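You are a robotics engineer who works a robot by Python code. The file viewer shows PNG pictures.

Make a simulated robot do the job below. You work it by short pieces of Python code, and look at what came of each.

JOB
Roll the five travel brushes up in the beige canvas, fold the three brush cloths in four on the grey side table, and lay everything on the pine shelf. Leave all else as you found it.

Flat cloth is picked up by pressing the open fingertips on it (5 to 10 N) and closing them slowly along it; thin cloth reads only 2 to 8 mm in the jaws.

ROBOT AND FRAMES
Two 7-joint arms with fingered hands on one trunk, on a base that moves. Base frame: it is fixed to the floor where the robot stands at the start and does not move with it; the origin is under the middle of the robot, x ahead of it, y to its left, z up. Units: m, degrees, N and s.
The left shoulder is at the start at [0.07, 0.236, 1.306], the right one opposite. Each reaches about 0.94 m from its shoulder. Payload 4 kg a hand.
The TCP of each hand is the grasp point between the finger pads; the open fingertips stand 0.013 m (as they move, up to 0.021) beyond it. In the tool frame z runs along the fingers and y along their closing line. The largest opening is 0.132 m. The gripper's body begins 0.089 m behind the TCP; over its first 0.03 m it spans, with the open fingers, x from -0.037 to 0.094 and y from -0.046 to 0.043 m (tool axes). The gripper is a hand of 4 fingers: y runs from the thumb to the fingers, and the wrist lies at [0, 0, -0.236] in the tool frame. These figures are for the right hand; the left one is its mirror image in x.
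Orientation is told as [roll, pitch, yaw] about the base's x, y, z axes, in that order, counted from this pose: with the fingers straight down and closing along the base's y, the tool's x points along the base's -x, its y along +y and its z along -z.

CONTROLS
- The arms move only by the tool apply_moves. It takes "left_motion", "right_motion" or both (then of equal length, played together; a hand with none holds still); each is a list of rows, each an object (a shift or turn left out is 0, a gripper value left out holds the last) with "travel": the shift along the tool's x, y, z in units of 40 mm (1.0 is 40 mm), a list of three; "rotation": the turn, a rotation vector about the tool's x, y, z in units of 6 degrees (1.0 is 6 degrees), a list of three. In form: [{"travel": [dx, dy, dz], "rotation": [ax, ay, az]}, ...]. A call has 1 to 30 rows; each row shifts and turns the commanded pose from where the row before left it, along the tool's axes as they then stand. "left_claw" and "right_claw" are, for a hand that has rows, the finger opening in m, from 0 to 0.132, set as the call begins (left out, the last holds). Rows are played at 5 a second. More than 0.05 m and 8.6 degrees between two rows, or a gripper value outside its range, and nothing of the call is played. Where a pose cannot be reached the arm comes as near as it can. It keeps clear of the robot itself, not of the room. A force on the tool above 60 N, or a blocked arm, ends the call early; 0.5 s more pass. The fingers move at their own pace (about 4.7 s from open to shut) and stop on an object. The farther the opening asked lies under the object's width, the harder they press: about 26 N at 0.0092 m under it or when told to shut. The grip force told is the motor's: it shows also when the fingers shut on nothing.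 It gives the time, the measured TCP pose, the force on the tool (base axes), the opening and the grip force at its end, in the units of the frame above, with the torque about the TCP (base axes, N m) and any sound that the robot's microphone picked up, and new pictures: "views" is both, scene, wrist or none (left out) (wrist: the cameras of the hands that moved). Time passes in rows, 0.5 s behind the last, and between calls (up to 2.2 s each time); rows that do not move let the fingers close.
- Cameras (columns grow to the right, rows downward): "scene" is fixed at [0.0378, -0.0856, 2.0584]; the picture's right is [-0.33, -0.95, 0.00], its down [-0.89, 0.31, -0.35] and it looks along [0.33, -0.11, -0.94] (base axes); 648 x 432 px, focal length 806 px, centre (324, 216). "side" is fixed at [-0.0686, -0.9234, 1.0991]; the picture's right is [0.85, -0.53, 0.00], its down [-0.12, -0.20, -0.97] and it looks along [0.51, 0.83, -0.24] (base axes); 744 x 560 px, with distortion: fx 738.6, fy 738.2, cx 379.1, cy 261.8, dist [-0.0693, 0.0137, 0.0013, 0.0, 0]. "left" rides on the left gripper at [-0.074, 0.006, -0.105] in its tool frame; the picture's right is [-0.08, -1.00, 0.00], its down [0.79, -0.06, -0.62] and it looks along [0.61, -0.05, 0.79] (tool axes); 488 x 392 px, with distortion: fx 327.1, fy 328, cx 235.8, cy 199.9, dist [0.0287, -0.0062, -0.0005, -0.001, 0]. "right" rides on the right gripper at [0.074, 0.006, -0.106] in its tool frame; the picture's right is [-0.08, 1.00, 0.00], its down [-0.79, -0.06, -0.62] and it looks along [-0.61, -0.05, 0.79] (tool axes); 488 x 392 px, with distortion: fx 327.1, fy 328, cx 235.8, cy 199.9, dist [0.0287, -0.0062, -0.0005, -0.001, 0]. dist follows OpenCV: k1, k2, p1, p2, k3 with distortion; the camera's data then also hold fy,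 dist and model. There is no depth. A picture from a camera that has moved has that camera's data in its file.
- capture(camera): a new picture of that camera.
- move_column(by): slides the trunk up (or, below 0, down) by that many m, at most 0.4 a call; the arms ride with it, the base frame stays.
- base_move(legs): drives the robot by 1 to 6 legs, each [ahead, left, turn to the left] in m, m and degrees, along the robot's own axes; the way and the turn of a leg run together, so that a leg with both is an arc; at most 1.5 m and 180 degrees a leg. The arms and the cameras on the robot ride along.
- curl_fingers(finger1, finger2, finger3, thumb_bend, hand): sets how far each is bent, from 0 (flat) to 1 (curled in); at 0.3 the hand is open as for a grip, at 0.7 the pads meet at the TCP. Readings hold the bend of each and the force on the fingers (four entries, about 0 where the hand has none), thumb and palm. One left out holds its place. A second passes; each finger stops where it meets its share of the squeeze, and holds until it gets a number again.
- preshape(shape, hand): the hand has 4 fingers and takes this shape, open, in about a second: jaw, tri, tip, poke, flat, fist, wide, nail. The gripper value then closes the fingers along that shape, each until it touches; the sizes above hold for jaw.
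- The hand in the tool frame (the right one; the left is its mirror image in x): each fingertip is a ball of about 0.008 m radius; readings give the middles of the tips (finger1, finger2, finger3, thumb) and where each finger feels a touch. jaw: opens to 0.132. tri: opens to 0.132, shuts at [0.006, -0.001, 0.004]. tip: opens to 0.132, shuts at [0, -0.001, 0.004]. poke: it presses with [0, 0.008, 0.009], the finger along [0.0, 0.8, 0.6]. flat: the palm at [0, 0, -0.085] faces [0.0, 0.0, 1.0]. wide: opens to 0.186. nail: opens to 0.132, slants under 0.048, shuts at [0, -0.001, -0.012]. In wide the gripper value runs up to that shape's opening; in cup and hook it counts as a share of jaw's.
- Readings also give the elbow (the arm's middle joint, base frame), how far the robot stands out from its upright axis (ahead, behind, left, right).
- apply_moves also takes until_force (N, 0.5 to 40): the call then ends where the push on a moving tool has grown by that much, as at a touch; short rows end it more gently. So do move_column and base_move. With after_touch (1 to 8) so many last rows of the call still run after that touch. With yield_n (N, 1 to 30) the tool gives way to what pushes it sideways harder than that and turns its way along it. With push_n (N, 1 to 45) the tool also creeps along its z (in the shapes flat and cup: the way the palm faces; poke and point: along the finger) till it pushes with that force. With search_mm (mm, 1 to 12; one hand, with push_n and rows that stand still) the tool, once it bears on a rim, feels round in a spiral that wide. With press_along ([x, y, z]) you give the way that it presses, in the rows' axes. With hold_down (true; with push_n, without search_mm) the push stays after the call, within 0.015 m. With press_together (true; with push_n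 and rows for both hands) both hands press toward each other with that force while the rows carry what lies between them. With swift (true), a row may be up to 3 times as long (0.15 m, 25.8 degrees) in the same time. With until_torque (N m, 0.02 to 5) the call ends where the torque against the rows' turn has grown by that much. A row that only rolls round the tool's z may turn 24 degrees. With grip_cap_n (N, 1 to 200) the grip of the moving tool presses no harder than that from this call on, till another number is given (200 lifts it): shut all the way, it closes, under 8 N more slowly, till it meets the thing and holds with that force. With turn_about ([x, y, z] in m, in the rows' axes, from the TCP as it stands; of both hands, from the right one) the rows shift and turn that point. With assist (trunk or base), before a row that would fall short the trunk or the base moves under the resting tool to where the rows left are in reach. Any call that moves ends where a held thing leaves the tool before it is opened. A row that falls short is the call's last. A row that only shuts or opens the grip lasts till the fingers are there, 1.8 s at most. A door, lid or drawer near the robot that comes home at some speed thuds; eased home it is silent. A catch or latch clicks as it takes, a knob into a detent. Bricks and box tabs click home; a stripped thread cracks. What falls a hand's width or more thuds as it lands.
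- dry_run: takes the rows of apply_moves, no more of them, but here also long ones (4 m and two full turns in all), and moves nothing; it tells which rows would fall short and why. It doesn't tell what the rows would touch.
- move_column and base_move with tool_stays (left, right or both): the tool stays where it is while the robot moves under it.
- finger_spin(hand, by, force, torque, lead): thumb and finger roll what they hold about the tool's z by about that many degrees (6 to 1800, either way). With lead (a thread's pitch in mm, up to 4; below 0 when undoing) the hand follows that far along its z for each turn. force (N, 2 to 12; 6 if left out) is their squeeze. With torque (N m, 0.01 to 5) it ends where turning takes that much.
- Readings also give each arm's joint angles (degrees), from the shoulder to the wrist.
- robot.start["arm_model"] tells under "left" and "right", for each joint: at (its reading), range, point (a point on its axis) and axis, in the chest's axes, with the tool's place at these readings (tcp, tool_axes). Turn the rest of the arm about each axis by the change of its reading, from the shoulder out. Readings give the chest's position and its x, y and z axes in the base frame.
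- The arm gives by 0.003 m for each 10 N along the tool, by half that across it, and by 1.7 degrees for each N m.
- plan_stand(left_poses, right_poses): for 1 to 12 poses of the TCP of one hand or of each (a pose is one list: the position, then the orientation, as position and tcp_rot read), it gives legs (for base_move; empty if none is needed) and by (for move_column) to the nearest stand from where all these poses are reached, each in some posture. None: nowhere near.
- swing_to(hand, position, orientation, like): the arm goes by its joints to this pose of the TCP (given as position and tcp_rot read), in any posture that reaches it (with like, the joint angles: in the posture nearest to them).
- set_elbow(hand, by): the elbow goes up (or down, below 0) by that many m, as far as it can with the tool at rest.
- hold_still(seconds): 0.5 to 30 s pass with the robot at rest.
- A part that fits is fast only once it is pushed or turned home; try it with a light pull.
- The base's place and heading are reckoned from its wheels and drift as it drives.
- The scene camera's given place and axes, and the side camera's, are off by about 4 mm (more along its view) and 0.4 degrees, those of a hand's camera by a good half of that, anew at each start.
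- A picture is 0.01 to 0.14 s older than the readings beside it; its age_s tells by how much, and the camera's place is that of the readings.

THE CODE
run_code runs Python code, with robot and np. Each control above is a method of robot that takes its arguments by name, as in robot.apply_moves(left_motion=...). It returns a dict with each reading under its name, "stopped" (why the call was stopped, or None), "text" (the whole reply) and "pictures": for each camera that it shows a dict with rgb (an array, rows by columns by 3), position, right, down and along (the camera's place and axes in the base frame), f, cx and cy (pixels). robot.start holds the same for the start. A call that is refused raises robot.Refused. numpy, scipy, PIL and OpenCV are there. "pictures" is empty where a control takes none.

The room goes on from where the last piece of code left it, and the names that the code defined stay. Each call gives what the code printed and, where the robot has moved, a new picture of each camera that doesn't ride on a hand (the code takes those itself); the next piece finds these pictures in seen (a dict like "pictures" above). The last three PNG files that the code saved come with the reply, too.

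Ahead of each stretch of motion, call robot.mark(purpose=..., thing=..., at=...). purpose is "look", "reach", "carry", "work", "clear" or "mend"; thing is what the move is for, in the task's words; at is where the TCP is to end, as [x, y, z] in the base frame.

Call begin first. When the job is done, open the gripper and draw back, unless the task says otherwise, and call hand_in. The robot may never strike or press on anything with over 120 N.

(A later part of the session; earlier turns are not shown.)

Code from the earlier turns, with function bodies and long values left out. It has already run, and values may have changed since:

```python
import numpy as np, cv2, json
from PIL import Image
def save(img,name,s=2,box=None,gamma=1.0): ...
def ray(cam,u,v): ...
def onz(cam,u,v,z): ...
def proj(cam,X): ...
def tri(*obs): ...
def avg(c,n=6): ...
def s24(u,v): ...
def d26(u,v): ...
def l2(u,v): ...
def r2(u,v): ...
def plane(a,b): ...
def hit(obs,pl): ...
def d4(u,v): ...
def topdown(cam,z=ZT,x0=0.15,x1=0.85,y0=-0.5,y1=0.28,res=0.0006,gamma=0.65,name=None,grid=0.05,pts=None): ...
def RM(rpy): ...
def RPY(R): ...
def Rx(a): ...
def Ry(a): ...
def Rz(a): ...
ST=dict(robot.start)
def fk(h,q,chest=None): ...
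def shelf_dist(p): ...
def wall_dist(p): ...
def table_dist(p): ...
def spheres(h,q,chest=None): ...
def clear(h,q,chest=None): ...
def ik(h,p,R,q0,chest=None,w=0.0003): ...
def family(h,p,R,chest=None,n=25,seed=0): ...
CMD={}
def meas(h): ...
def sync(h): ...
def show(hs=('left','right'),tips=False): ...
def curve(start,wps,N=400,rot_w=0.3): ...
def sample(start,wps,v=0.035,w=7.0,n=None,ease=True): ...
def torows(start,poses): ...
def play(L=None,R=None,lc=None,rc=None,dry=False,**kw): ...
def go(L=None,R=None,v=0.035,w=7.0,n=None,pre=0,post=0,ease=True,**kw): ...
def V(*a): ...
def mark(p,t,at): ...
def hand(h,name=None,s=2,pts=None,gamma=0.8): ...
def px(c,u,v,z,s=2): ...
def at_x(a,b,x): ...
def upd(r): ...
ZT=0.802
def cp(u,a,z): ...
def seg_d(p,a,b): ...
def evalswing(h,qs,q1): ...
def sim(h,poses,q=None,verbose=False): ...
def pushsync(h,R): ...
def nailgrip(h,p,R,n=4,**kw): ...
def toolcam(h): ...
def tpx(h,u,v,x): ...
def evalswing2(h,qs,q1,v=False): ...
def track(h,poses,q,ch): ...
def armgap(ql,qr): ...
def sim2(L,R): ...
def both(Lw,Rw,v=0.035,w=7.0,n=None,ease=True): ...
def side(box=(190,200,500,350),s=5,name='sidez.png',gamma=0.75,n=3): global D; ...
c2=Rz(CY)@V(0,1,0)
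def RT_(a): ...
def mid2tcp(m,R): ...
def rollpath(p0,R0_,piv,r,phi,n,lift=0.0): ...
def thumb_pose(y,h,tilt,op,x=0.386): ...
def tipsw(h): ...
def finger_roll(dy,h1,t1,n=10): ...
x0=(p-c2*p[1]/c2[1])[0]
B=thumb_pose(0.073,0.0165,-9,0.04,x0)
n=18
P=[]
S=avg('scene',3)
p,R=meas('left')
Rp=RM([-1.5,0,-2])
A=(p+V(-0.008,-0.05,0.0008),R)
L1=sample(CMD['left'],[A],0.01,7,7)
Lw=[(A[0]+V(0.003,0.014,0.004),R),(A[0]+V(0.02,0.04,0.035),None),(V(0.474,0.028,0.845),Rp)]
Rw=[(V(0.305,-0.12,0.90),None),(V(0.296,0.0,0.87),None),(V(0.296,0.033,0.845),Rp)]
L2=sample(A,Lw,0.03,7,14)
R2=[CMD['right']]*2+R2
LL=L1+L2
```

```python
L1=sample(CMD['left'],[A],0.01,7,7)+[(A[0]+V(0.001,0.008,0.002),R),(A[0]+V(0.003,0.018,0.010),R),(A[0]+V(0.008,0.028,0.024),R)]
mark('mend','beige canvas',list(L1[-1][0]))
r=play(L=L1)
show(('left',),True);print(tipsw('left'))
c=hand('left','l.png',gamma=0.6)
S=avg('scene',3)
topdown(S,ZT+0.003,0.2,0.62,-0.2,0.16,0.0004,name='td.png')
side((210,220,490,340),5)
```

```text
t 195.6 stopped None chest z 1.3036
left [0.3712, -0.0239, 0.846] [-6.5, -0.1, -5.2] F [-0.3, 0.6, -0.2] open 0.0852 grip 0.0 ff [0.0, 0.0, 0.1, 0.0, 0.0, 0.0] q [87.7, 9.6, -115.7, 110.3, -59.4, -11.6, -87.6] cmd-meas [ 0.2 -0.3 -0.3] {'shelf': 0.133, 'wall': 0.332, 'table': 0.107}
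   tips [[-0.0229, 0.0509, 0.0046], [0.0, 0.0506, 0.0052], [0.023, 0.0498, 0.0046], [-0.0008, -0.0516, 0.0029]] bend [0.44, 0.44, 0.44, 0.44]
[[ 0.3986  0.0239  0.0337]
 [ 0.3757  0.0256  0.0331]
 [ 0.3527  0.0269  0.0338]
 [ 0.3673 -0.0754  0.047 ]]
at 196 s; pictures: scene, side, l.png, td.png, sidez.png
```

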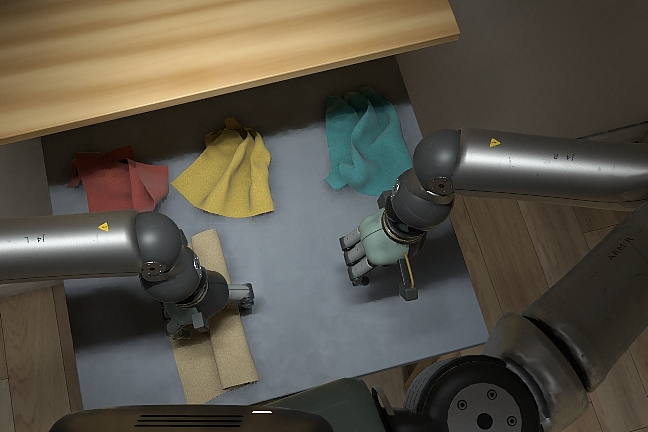

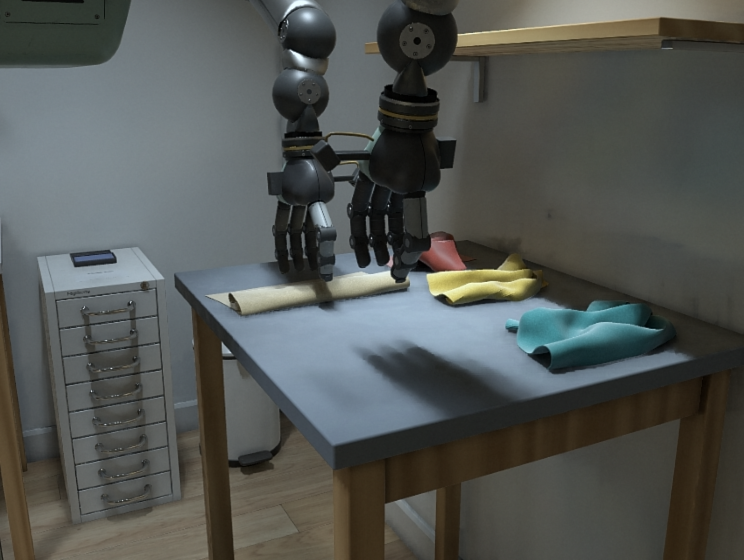

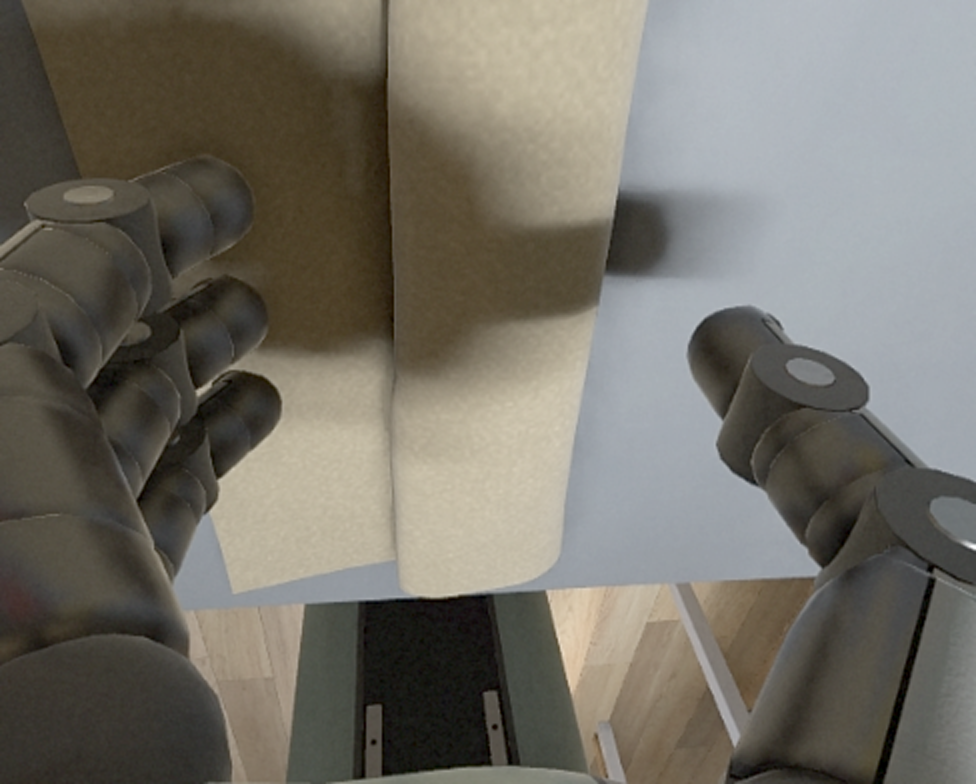

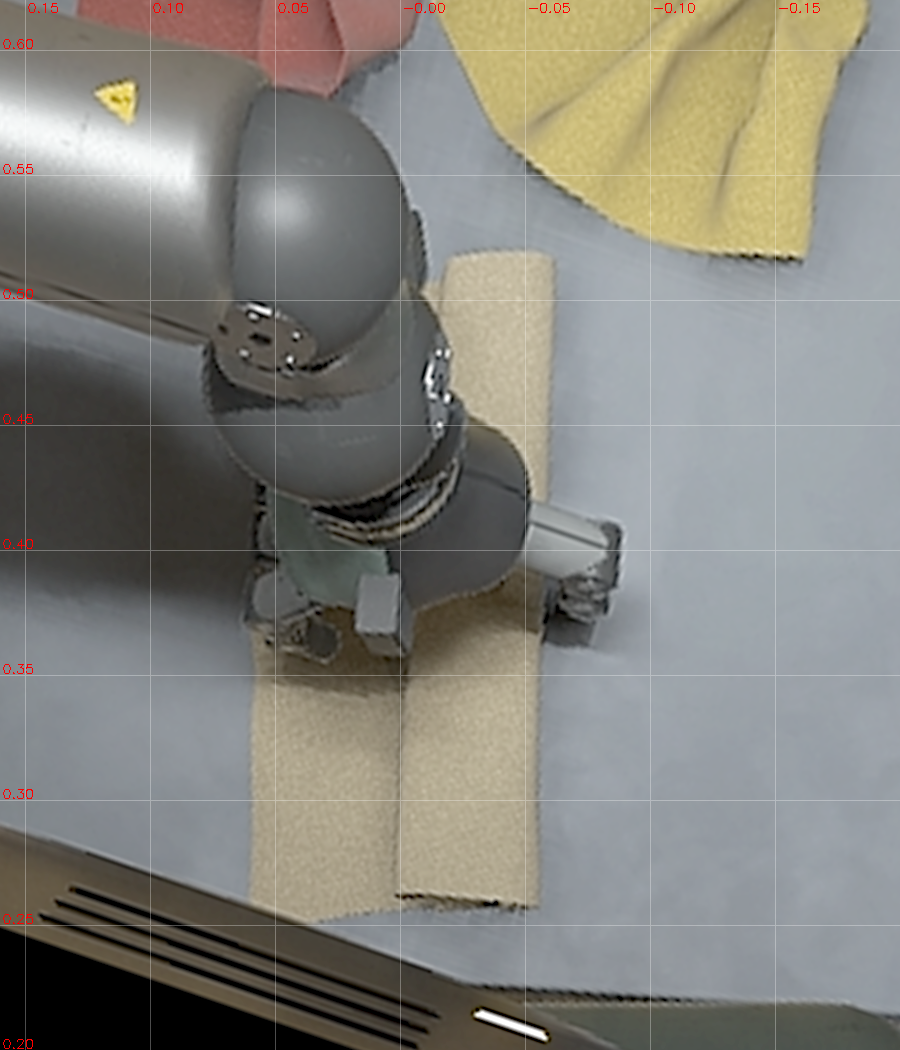

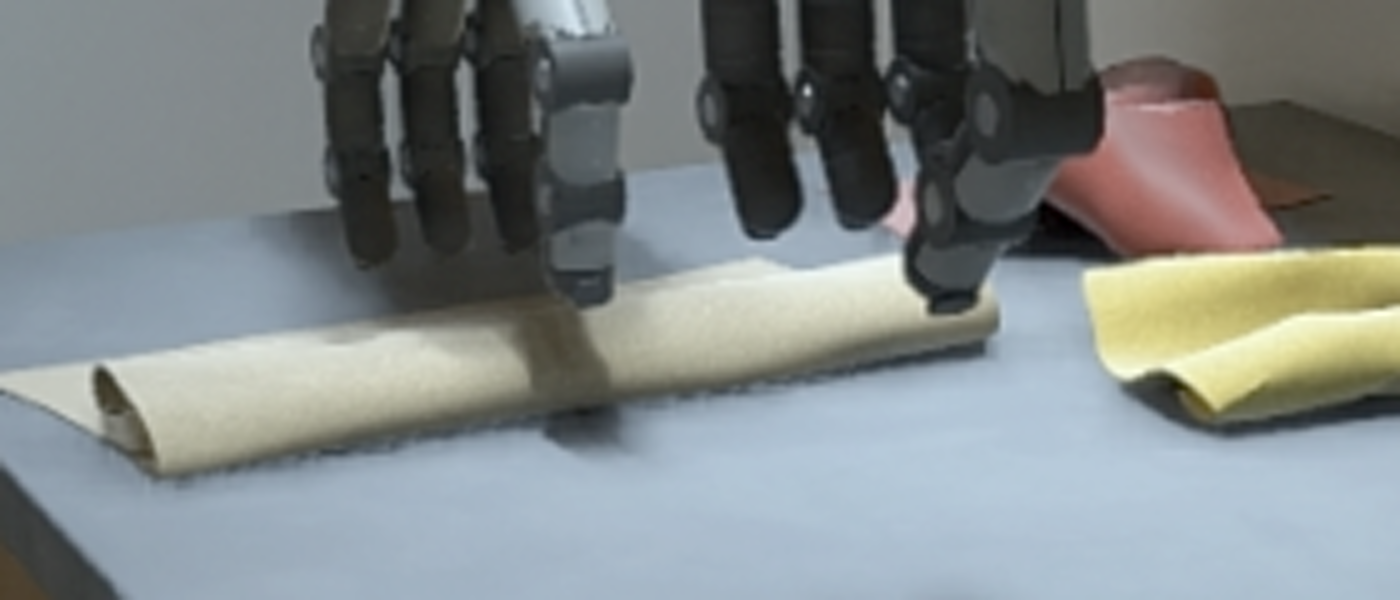

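```python
Lw=[(V(0.42,0.008,0.852),None),(V(0.466,0.023,0.842),Rp)]
Rw=[(V(0.302,-0.12,0.895),None),(V(0.290,0.0,0.865),None),(V(0.290,0.033,0.842),Rp)]
L2=sample(CMD['left'],Lw,0.03,7,9);R2=sample(CMD['right'],Rw,0.03,7,13)
L2=L2+[L2[-1]]*4
sim2(L2,R2)
mark('mend','beige canvas tail',list(L2[-1][0]))
r=play(L=L2,R=R2,lc=0.031,rc=0.031)
show()
cl=hand('left','l.png',gamma=0.6,pts=tipsw('left')*[1,1,0]+[0,0,ZT+0.001]);cr=hand('right','r.png',gamma=0.6,pts=tipsw('right')*[1,1,0]+[0,0,ZT+0.001])
print(tipsw('left'),tipsw('right'))
```

```text
gap 0.048 shelf 0.054 table 0.102 err 0.0 [  90.   11. -118.   95.  -61.   -2.  -98.] [  84.   -2. -114.  114.  -72.  -15.  117.]
t 199.2 stopped None chest z 1.303
left [0.4663, 0.024, 0.8413] [-2.1, 0.0, -2.0] F [-0.5, 0.7, -0.3] open 0.0324 grip 0.0 ff [0.0, 0.0, 0.1, 0.1, 0.0, 0.0] q [89.8, 12.0, -117.4, 96.5, -60.7, -3.1, -98.3] cmd-meas [-0.3 -1.   0.7] {'shelf': 0.056, 'wall': 0.241, 'table': 0.103}
right [0.2906, 0.0342, 0.8429] [-1.5, 0.2, -2.1] F [0.1, 0.3, -0.3] open 0.0306 grip 0.0 ff [0.1, 0.0, 0.1, 0.1, 0.0, 0.0] q [84.0, -2.6, -113.9, 114.1, -71.9, -14.3, 117.8] cmd-meas [-0.6 -1.2 -0.9] {'shelf': 0.107, 'wall': 0.313, 'table': 0.104}
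[[ 0.4903  0.0468  0.034 ]
 [ 0.4675  0.0475  0.0335]
 [ 0.4437  0.0475  0.0342]
 [ 0.4656 -0.0007  0.038 ]] [[0.268  0.0582 0.0348]
 [0.2911 0.057  0.0357]
 [0.3143 0.0581 0.0351]
 [0.2896 0.0095 0.037 ]]
at 199 s; pictures: scene, side, l.png, r.png
```

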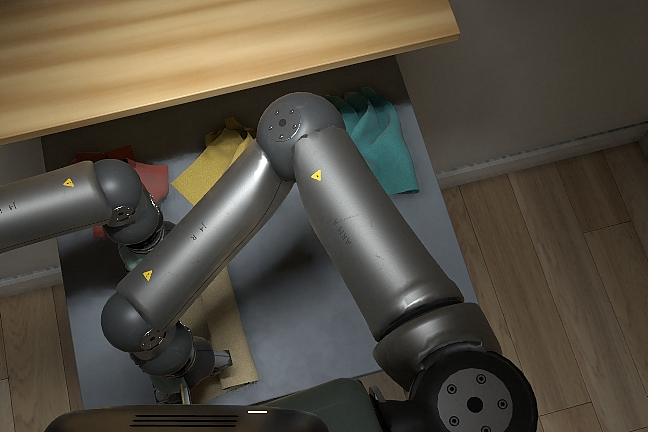

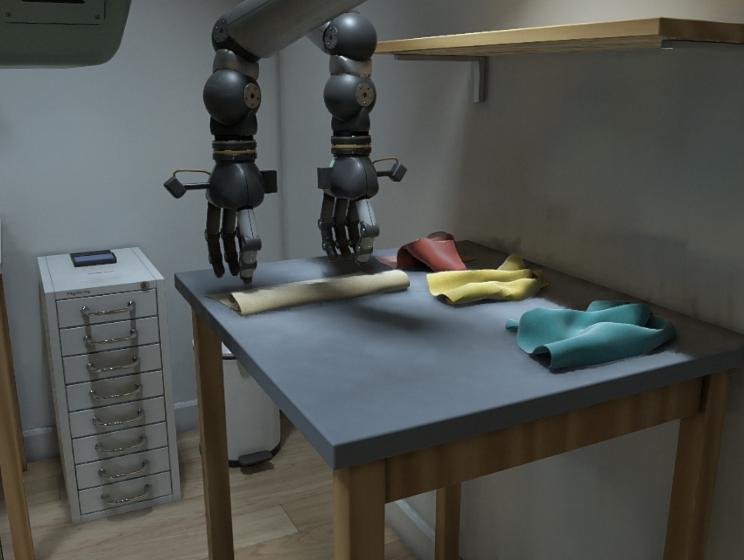

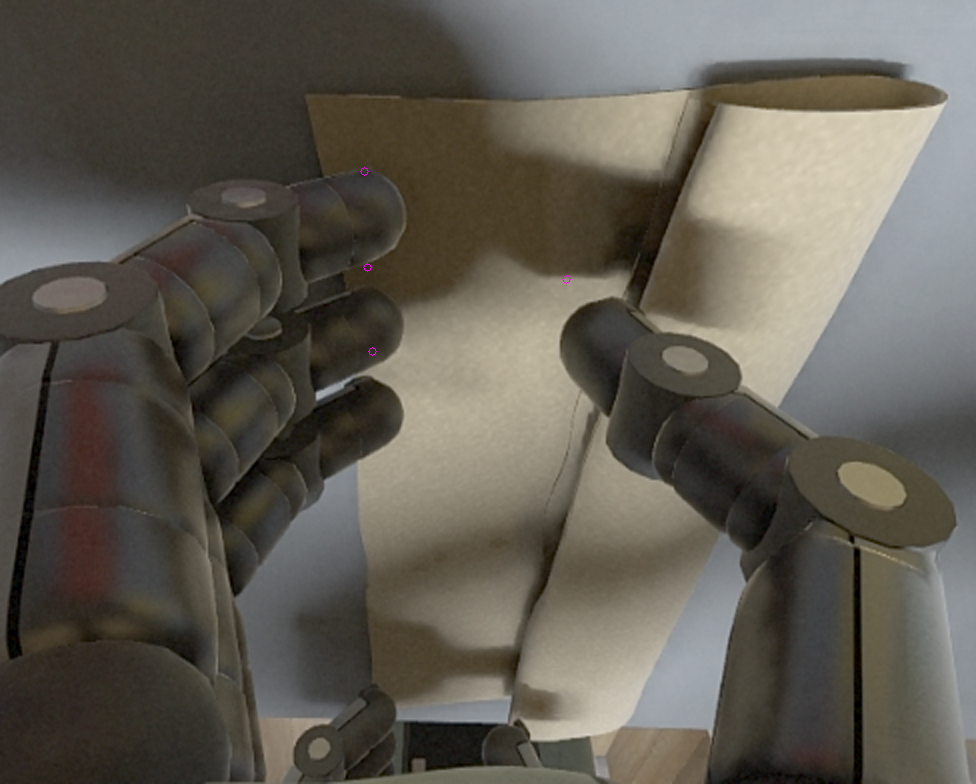

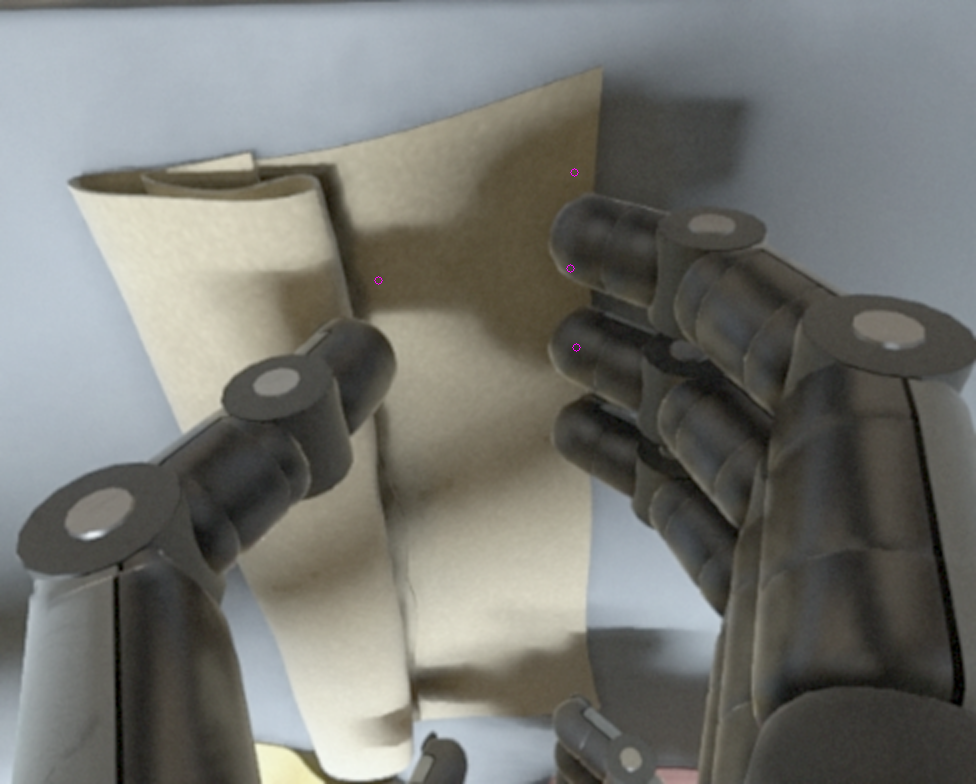

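```python
mark('mend','beige canvas tail',[0.466,0.021,0.8165])
r=go(L=[(V(0.466,0.021,0.8178),Rp)],R=[(V(0.290,0.032,0.8178),Rp)],n=4)
r=play(L=[CMD['left']]*4,R=[CMD['right']]*4,push_n=5.5)
show()
pushsync('left',Rp);pushsync('right',Rp)
pl,pr=CMD['left'][0],CMD['right'][0]
n=8
r=play(L=[(pl+V(-0.002,0,0)*min(1,i/6),Rp) for i in range(1,n+1)],R=[(pr+V(0.002,0,0)*min(1,i/6),Rp) for i in range(1,n+1)],lc=0,rc=0,push_n=6,grip_cap_n=9)
show(tips=True)
cl=hand('left','l.png',gamma=0.6);cr=hand('right','r.png',gamma=0.6)
```

```text
t 201.8 stopped None chest z 1.3031
left [0.4661, 0.0218, 0.8157] [-1.6, -0.2, -2.0] F [-0.6, 1.7, 7.3] open 0.0324 grip 0.0 ff [0.0, 0.0, 0.1, 0.0, 0.1, 0.1] q [87.0, 10.3, -118.9, 93.1, -59.2, -4.5, -99.7] cmd-meas [0. 0. 0.] {'shelf': 0.056, 'wall': 0.241, 'table': 0.077}
right [0.2905, 0.0333, 0.8168] [-1.3, 0.0, -2.2] F [0.7, 0.3, 5.6] open 0.0309 grip 0.1 ff [0.1, 0.0, 0.0, 0.1, 0.0, 0.0] q [81.1, -2.6, -116.5, 111.1, -69.7, -17.1, 115.0] cmd-meas [0. 0. 0.] {'shelf': 0.102, 'wall': 0.317, 'table': 0.078}
t 205.7 stopped None chest z 1.3031
left [0.4652, 0.0209, 0.8157] [-1.9, -0.3, -2.0] F [0.4, 0.0, 6.4] open 0.0 grip 8.9 ff [0.0, 0.0, 0.0, 0.0, 0.0, 0.0] q [87.0, 10.6, -118.8, 93.5, -58.9, -4.7, -99.7] cmd-meas [0. 0. 0.] {'shelf': 0.057, 'wall': 0.242, 'table': 0.077}
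   tips [[-0.0224, -0.004, 0.0031], [-0.0002, 0.0062, 0.0058], [0.0233, -0.0024, 0.0023], [0.0002, -0.0073, 0.0034]] bend [0.75, 0.71, 0.74, 0.7]
right [0.2921, 0.0328, 0.8169] [-1.3, 0.2, -2.1] F [-0.6, 0.4, 4.4] open 0.0 grip 8.8 ff [0.0, 0.1, 0.1, 0.0, 0.0, 0.0] q [81.2, -2.4, -116.4, 111.0, -69.8, -16.8, 114.5] cmd-meas [0. 0. 0.] {'shelf': 0.102, 'wall': 0.316, 'table': 0.078}
   tips [[0.0231, -0.0041, 0.0034], [-0.0001, 0.0073, 0.0058], [-0.0228, 0.0022, 0.0038], [0.0, -0.0086, 0.0046]] bend [0.75, 0.7, 0.73, 0.7]
at 206 s; pictures: scene, side, l.png, r.png
```

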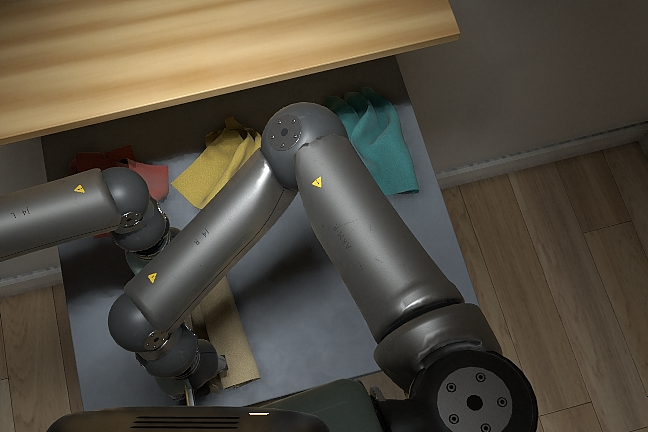

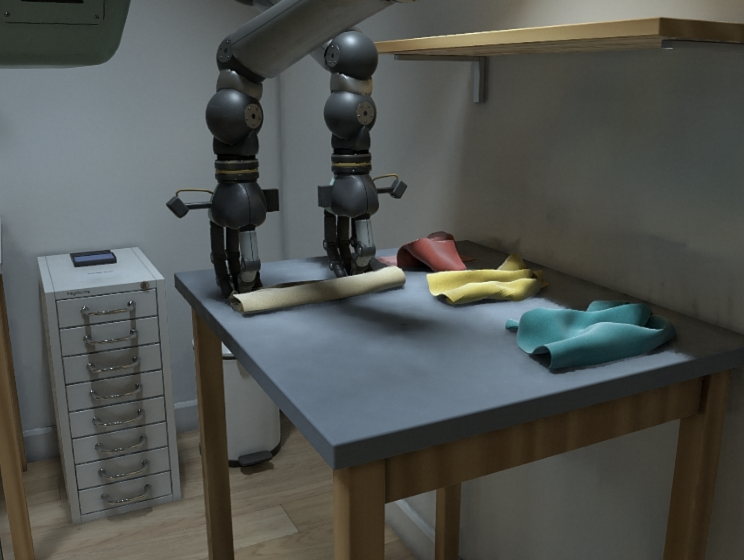

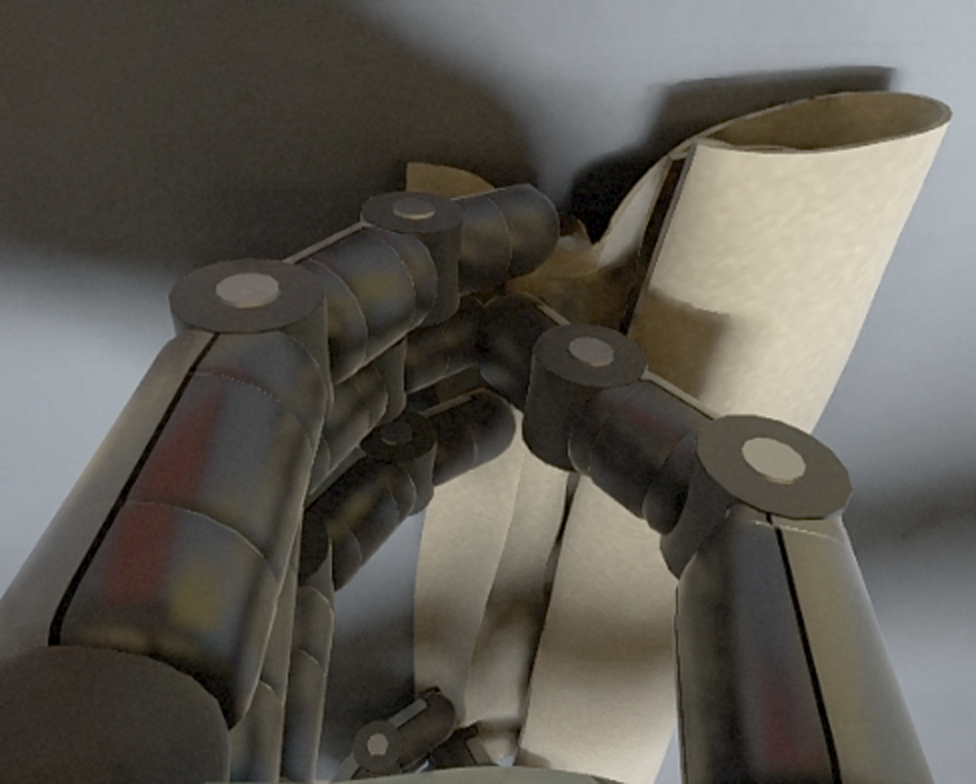

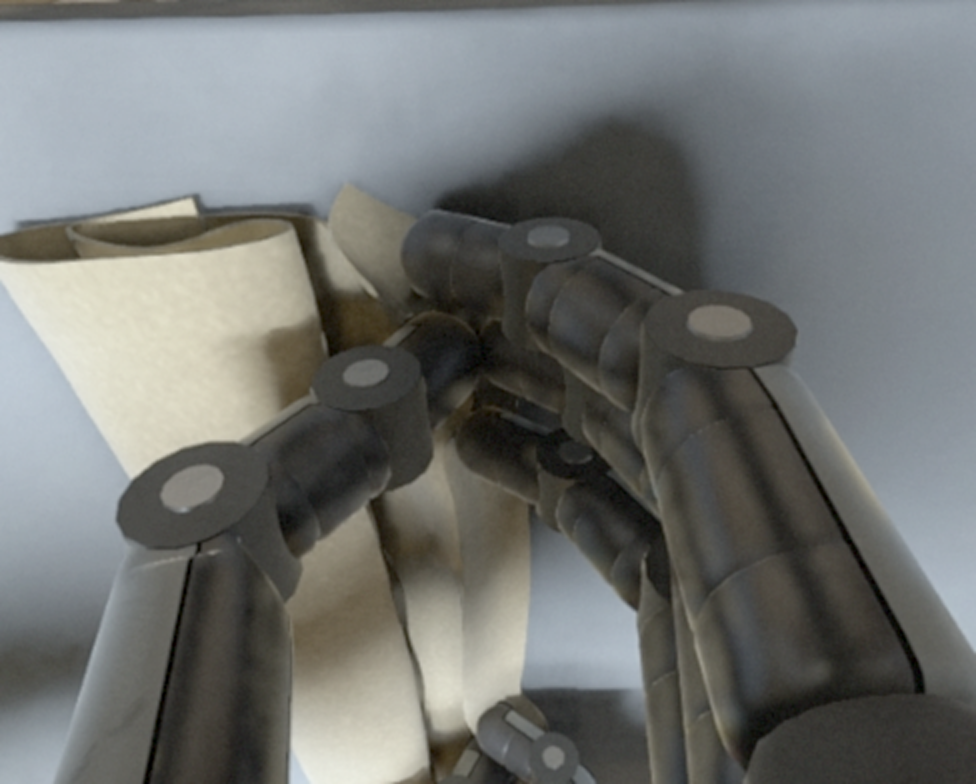

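```python
pushsync('left',Rp);pushsync('right',Rp)
pl,pr=CMD['left'][0],CMD['right'][0]
d=V(0,0.014,0.04)
mark('mend','beige canvas tail',list(pl+d))
r=go(L=[(pl+d+V(-0.002,0,0),Rp)],R=[(pr+d+V(0.002,0,0),Rp)],n=6)
show()
cl=hand('left','l.png',gamma=0.6);cr=hand('right','r.png',gamma=0.6)
side((190,220,470,340),5)
```

```text
t 207.4 stopped None chest z 1.303
left [0.4625, 0.036, 0.8531] [-1.9, -0.1, -2.0] F [-0.3, 1.0, -0.4] open 0.0 grip 2.9 ff [0.1, 0.0, 0.0, 0.1, 0.0, 0.0] q [91.1, 14.2, -116.9, 99.6, -61.7, -3.2, -97.7] cmd-meas [ 0.7 -1.1  2.6] {'shelf': 0.061, 'wall': 0.246, 'table': 0.114}
right [0.2945, 0.0467, 0.8547] [-1.5, 0.2, -2.1] F [-0.3, 0.2, 0.1] open 0.0 grip 3.8 ff [0.0, 0.1, 0.1, 0.0, 0.1, 0.0] q [87.8, -5.1, -114.5, 113.4, -69.6, -10.8, 119.1] cmd-meas [-0.4  0.1  2.2] {'shelf': 0.121, 'wall': 0.314, 'table': 0.116}
at 208 s; pictures: scene, side, l.png, r.png, sidez.png
```

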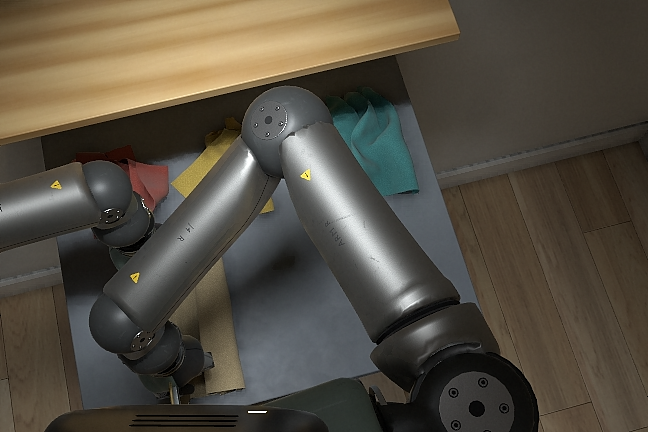

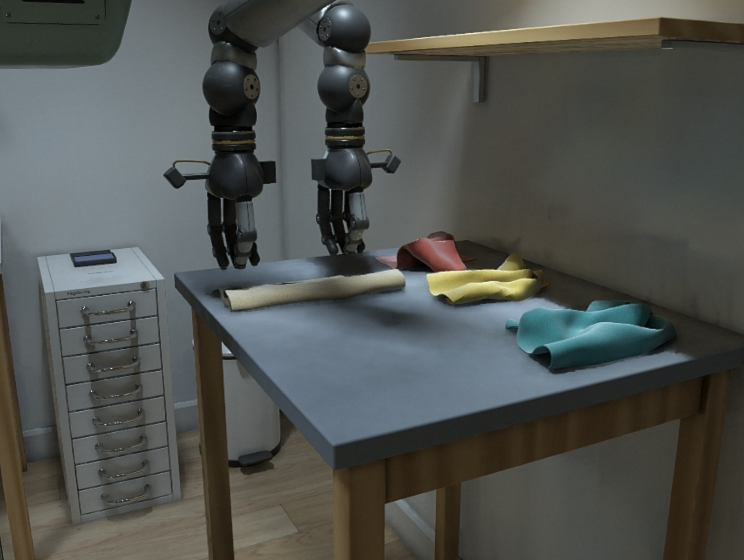

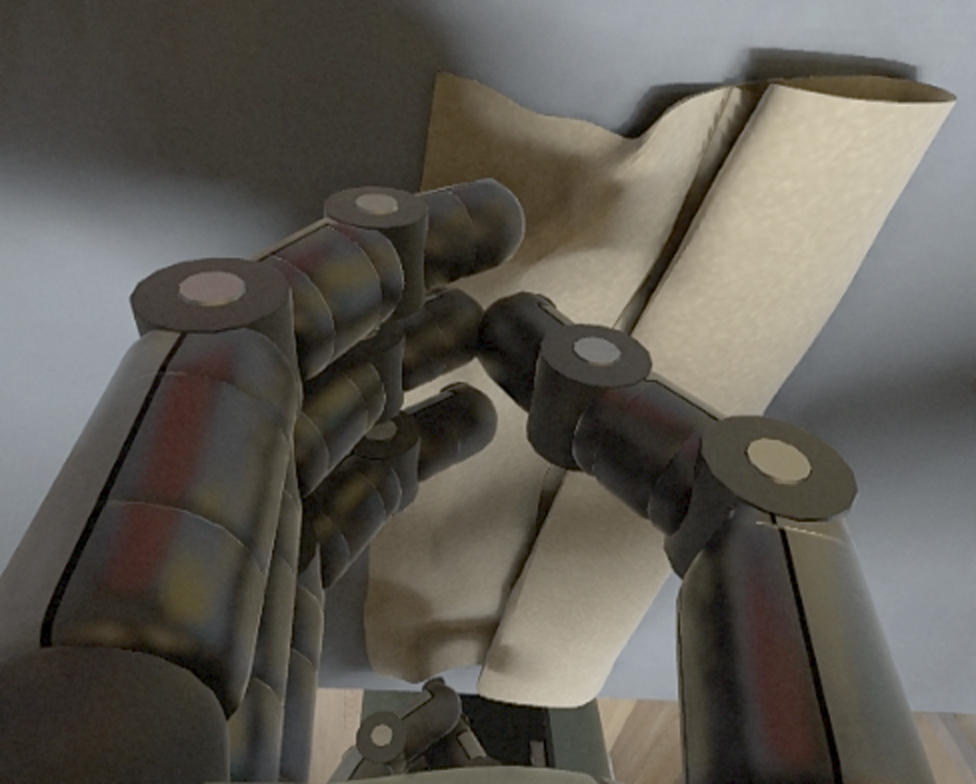

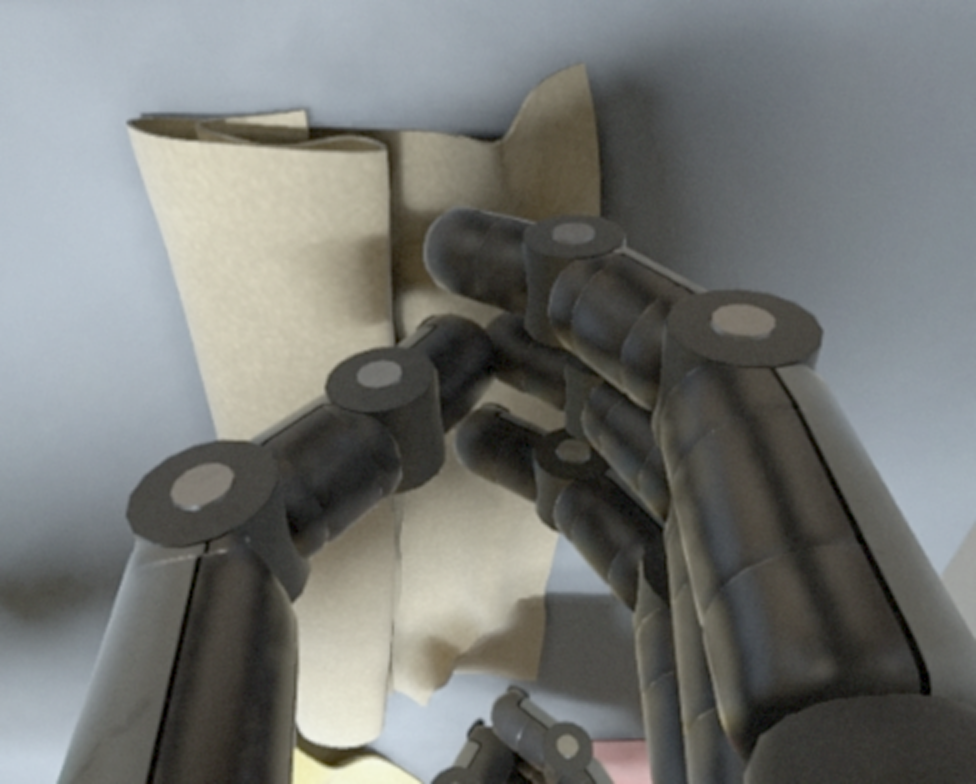

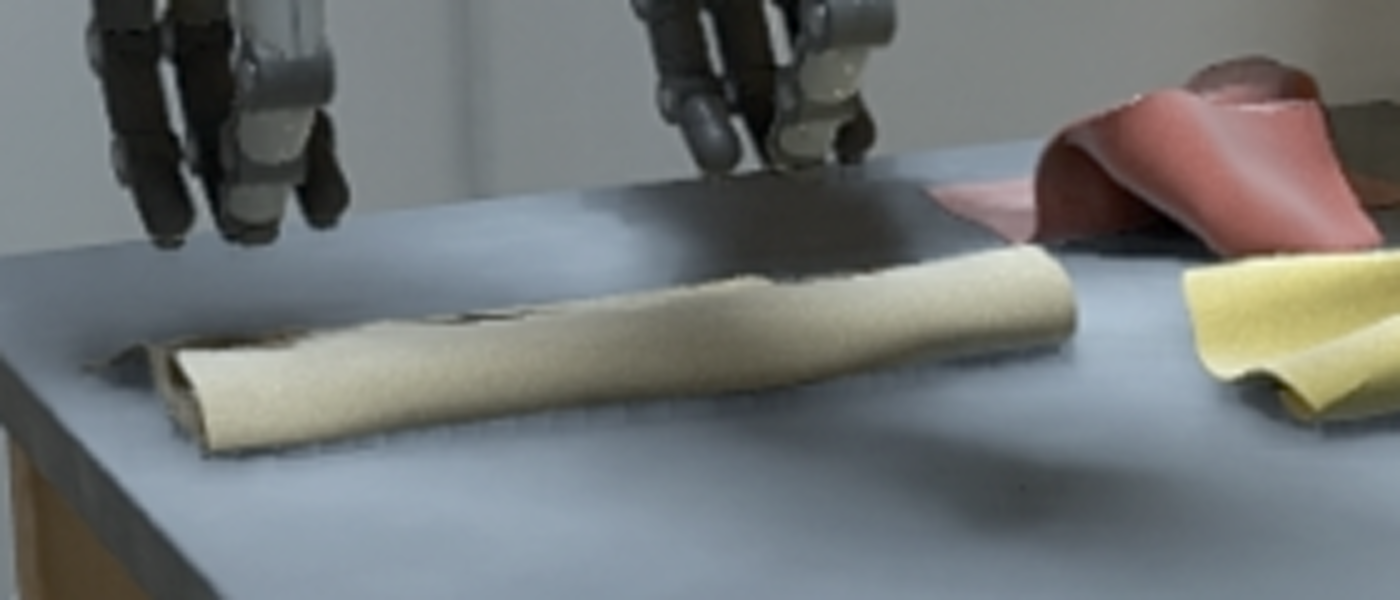

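```python
a=topdown(cl,ZT+0.002,0.22,0.54,-0.08,0.12,0.0004,grid=0.02)
b=topdown(cr,ZT+0.002,0.22,0.54,-0.08,0.12,0.0004,grid=0.02)
Image.fromarray(np.hstack([a,b])).save('td.png')
print(ST['left_torque'],ST['right_torque'])
print([k for k in ST.keys()])
print(ST['text'])
```

```text
Traceback (most recent call last):
  File "code91", line 4, in <module>
    print(ST['left_torque'],ST['right_torque'])
          ~~^^^^^^^^^^^^^^^
KeyError: 'left_torque'
at 208 s; pictures: td.png
```

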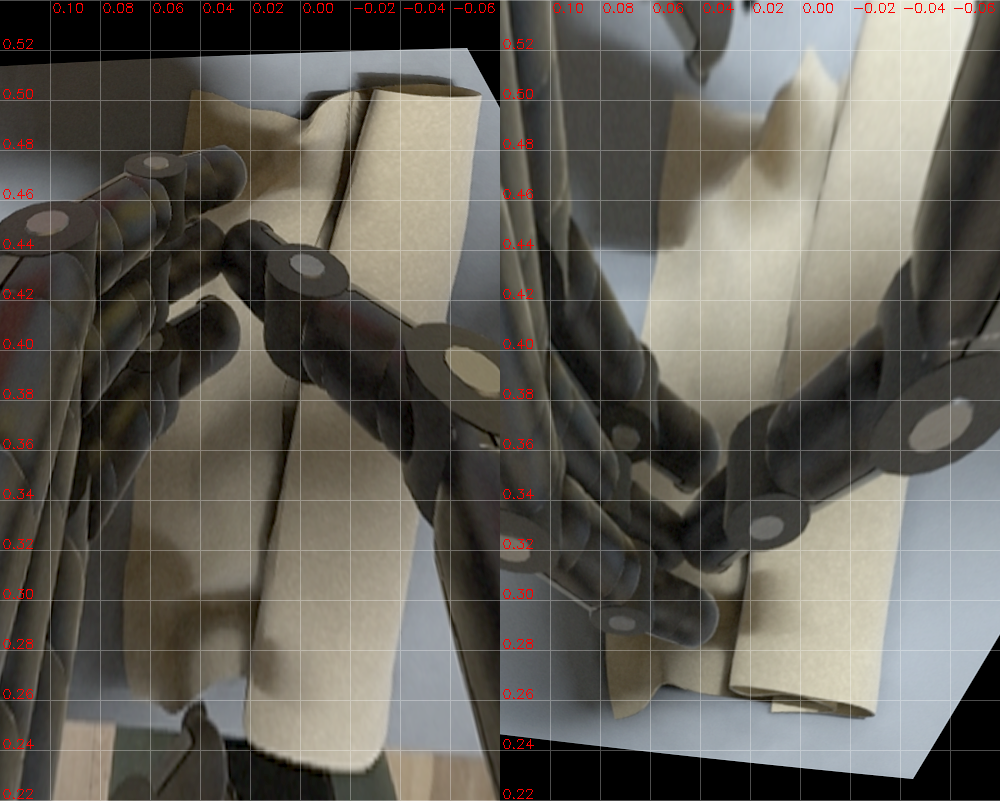

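```python
tq0={h:np.array(ST[h+'_wrist_torque']) for h in ('left','right')};f0={h:np.array(ST[h+'_force']) for h in ('left','right')}
def bal(h):
    print(h,'dF',(np.array(ST[h+'_force'])-f0[h]).round(1),'dT',(np.array(ST[h+'_wrist_torque'])-tq0[h]).round(2),'tips z',tipsw(h)[:,2])
Rq=Rz(-9)@RM([2.2,0,0])
PLt=V(0.459,0.0235,0.8178);PRt=V(0.297,0.0525,0.8178)
Lw=[(PLt+V(0,0.003,0.022),Rq),(PLt,Rq)];Rw=[(PRt+V(0,0.003,0.022),Rq),(PRt,Rq)]
L2=sample(CMD['left'],Lw,n=10);R2=sample(CMD['right'],Rw,n=10);sim2(L2,R2)
mark('mend','beige canvas tail',list(PLt))
r=play(L=L2,R=R2,lc=0.036,rc=0.031)
r=play(L=[CMD['left']]*4,R=[CMD['right']]*4,push_n=7)
show();bal('left');bal('right')
cl=hand('left','l.png',gamma=0.6);cr=hand('right','r.png',gamma=0.6)
```

```text
gap 0.029 shelf 0.058 table 0.078 err 0.0 [  88.    7. -120.   92.  -62.   -3. -104.] [  83.   -3. -118.  111.  -64.  -17.  120.]
t 211.4 stopped None chest z 1.3031
left [0.4582, 0.0243, 0.8156] [1.2, -0.2, -8.7] F [-0.5, 1.3, 7.0] open 0.0357 grip 0.0 ff [0.0, 0.1, 0.0, 0.0, 0.1, 0.0] q [87.9, 8.1, -120.1, 93.6, -60.9, -4.6, -103.6] cmd-meas [0. 0. 0.] {'shelf': 0.064, 'wall': 0.248, 'table': 0.077}
right [0.2977, 0.0522, 0.8169] [2.1, -0.1, -9.3] F [1.4, 0.2, 6.2] open 0.0309 grip 0.0 ff [0.1, 0.0, 0.0, 0.0, 0.1, 0.1] q [82.5, -3.0, -117.4, 110.4, -65.2, -17.6, 120.7] cmd-meas [0. 0. 0.] {'shelf': 0.105, 'wall': 0.316, 'table': 0.078}
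left dF [-0.2  0.3  7.4] dT [-0.2   0.01  0.  ] tips z [0.009  0.0091 0.0091 0.0102]
right dF [1.7 0.  6.1] dT [-0.14  0.07  0.03] tips z [0.0103 0.0106 0.0103 0.0107]
at 211 s; pictures: scene, side, l.png, r.png
```

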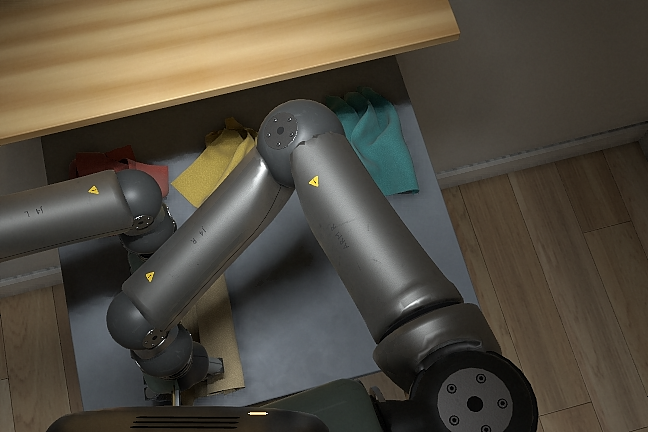

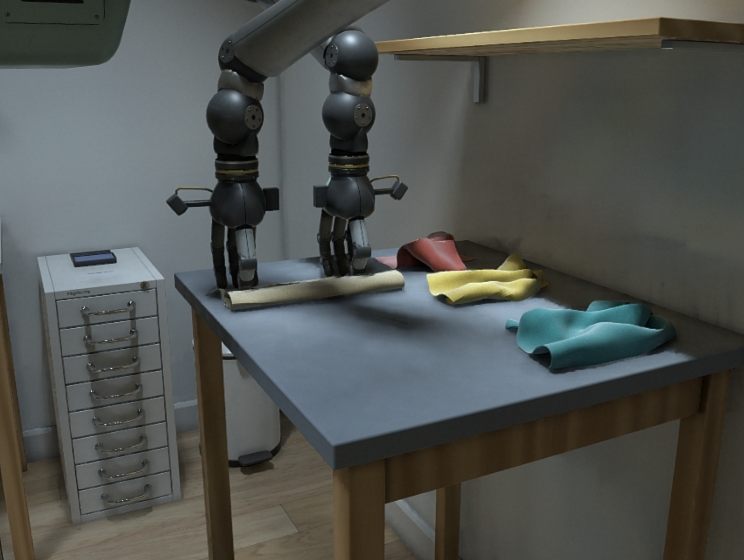

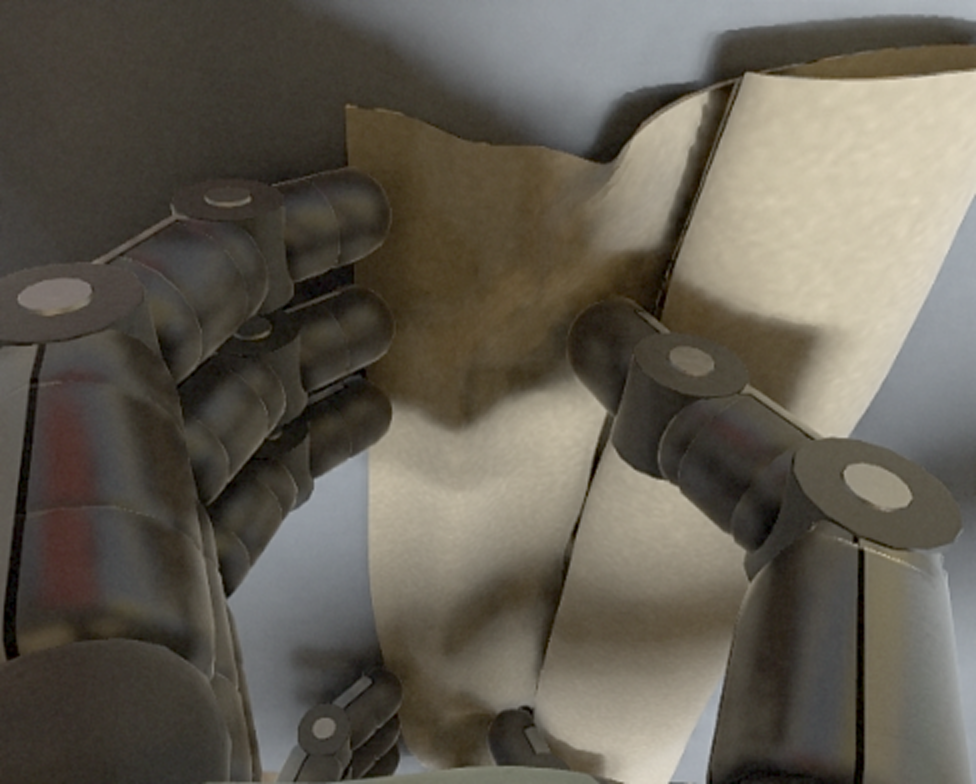

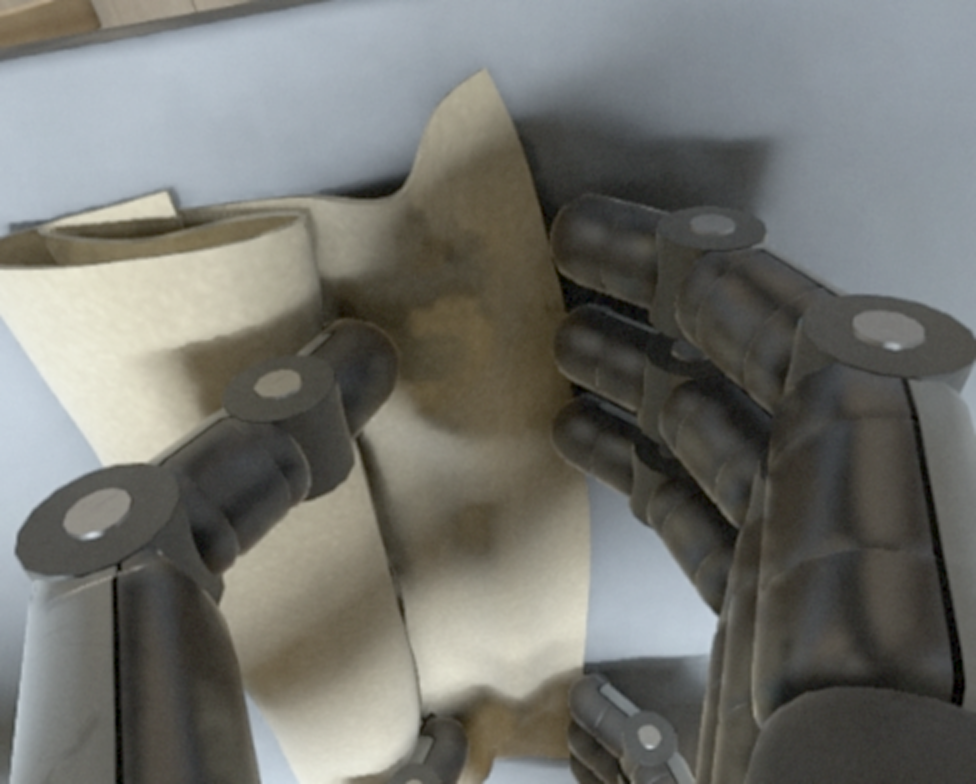

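```python
Rq=Rz(-9)@RM([-0.3,0,0])
pl,pr=meas('left')[0],meas('right')[0]
sync('left');sync('right')
RqL=Rz(-9)@RM([-0.6,0,0]);RqR=Rz(-9)@RM([-0.3,0,0])
r=play(L=[(pl,RqL)]*4,R=[(pr,RqR)]*4,push_n=7)
show();bal('left');bal('right')
cl=hand('left','l.png',gamma=0.6);cr=hand('right','r.png',gamma=0.6)
```

```text
t 212.7 stopped None chest z 1.3031
left [0.4586, 0.0251, 0.8152] [0.1, -0.1, -9.2] F [-0.5, 1.6, 7.5] open 0.0363 grip 0.0 ff [0.1, 0.1, 0.0, 0.0, 0.0, 0.0] q [87.8, 9.1, -120.1, 94.0, -59.9, -4.5, -104.9] cmd-meas [0. 0. 0.] {'shelf': 0.063, 'wall': 0.248, 'table': 0.077}
right [0.2978, 0.0531, 0.8165] [-0.2, 0.2, -8.8] F [-0.8, 1.5, 5.9] open 0.0309 grip 0.1 ff [0.0, 2.1, 0.1, 0.0, 0.1, 0.0] q [82.5, -4.8, -117.2, 108.3, -66.9, -15.1, 120.6] cmd-meas [0. 0. 0.] {'shelf': 0.107, 'wall': 0.319, 'table': 0.077}
left dF [-0.2  0.6  7.9] dT [-0.04 -0.01  0.01] tips z [0.0081 0.0082 0.0082 0.0094]
right dF [-0.5  1.3  5.8] dT [-0.08  0.    0.  ] tips z [0.0091 0.0092 0.0091 0.0105]
at 213 s; pictures: scene, side, l.png, r.png
```

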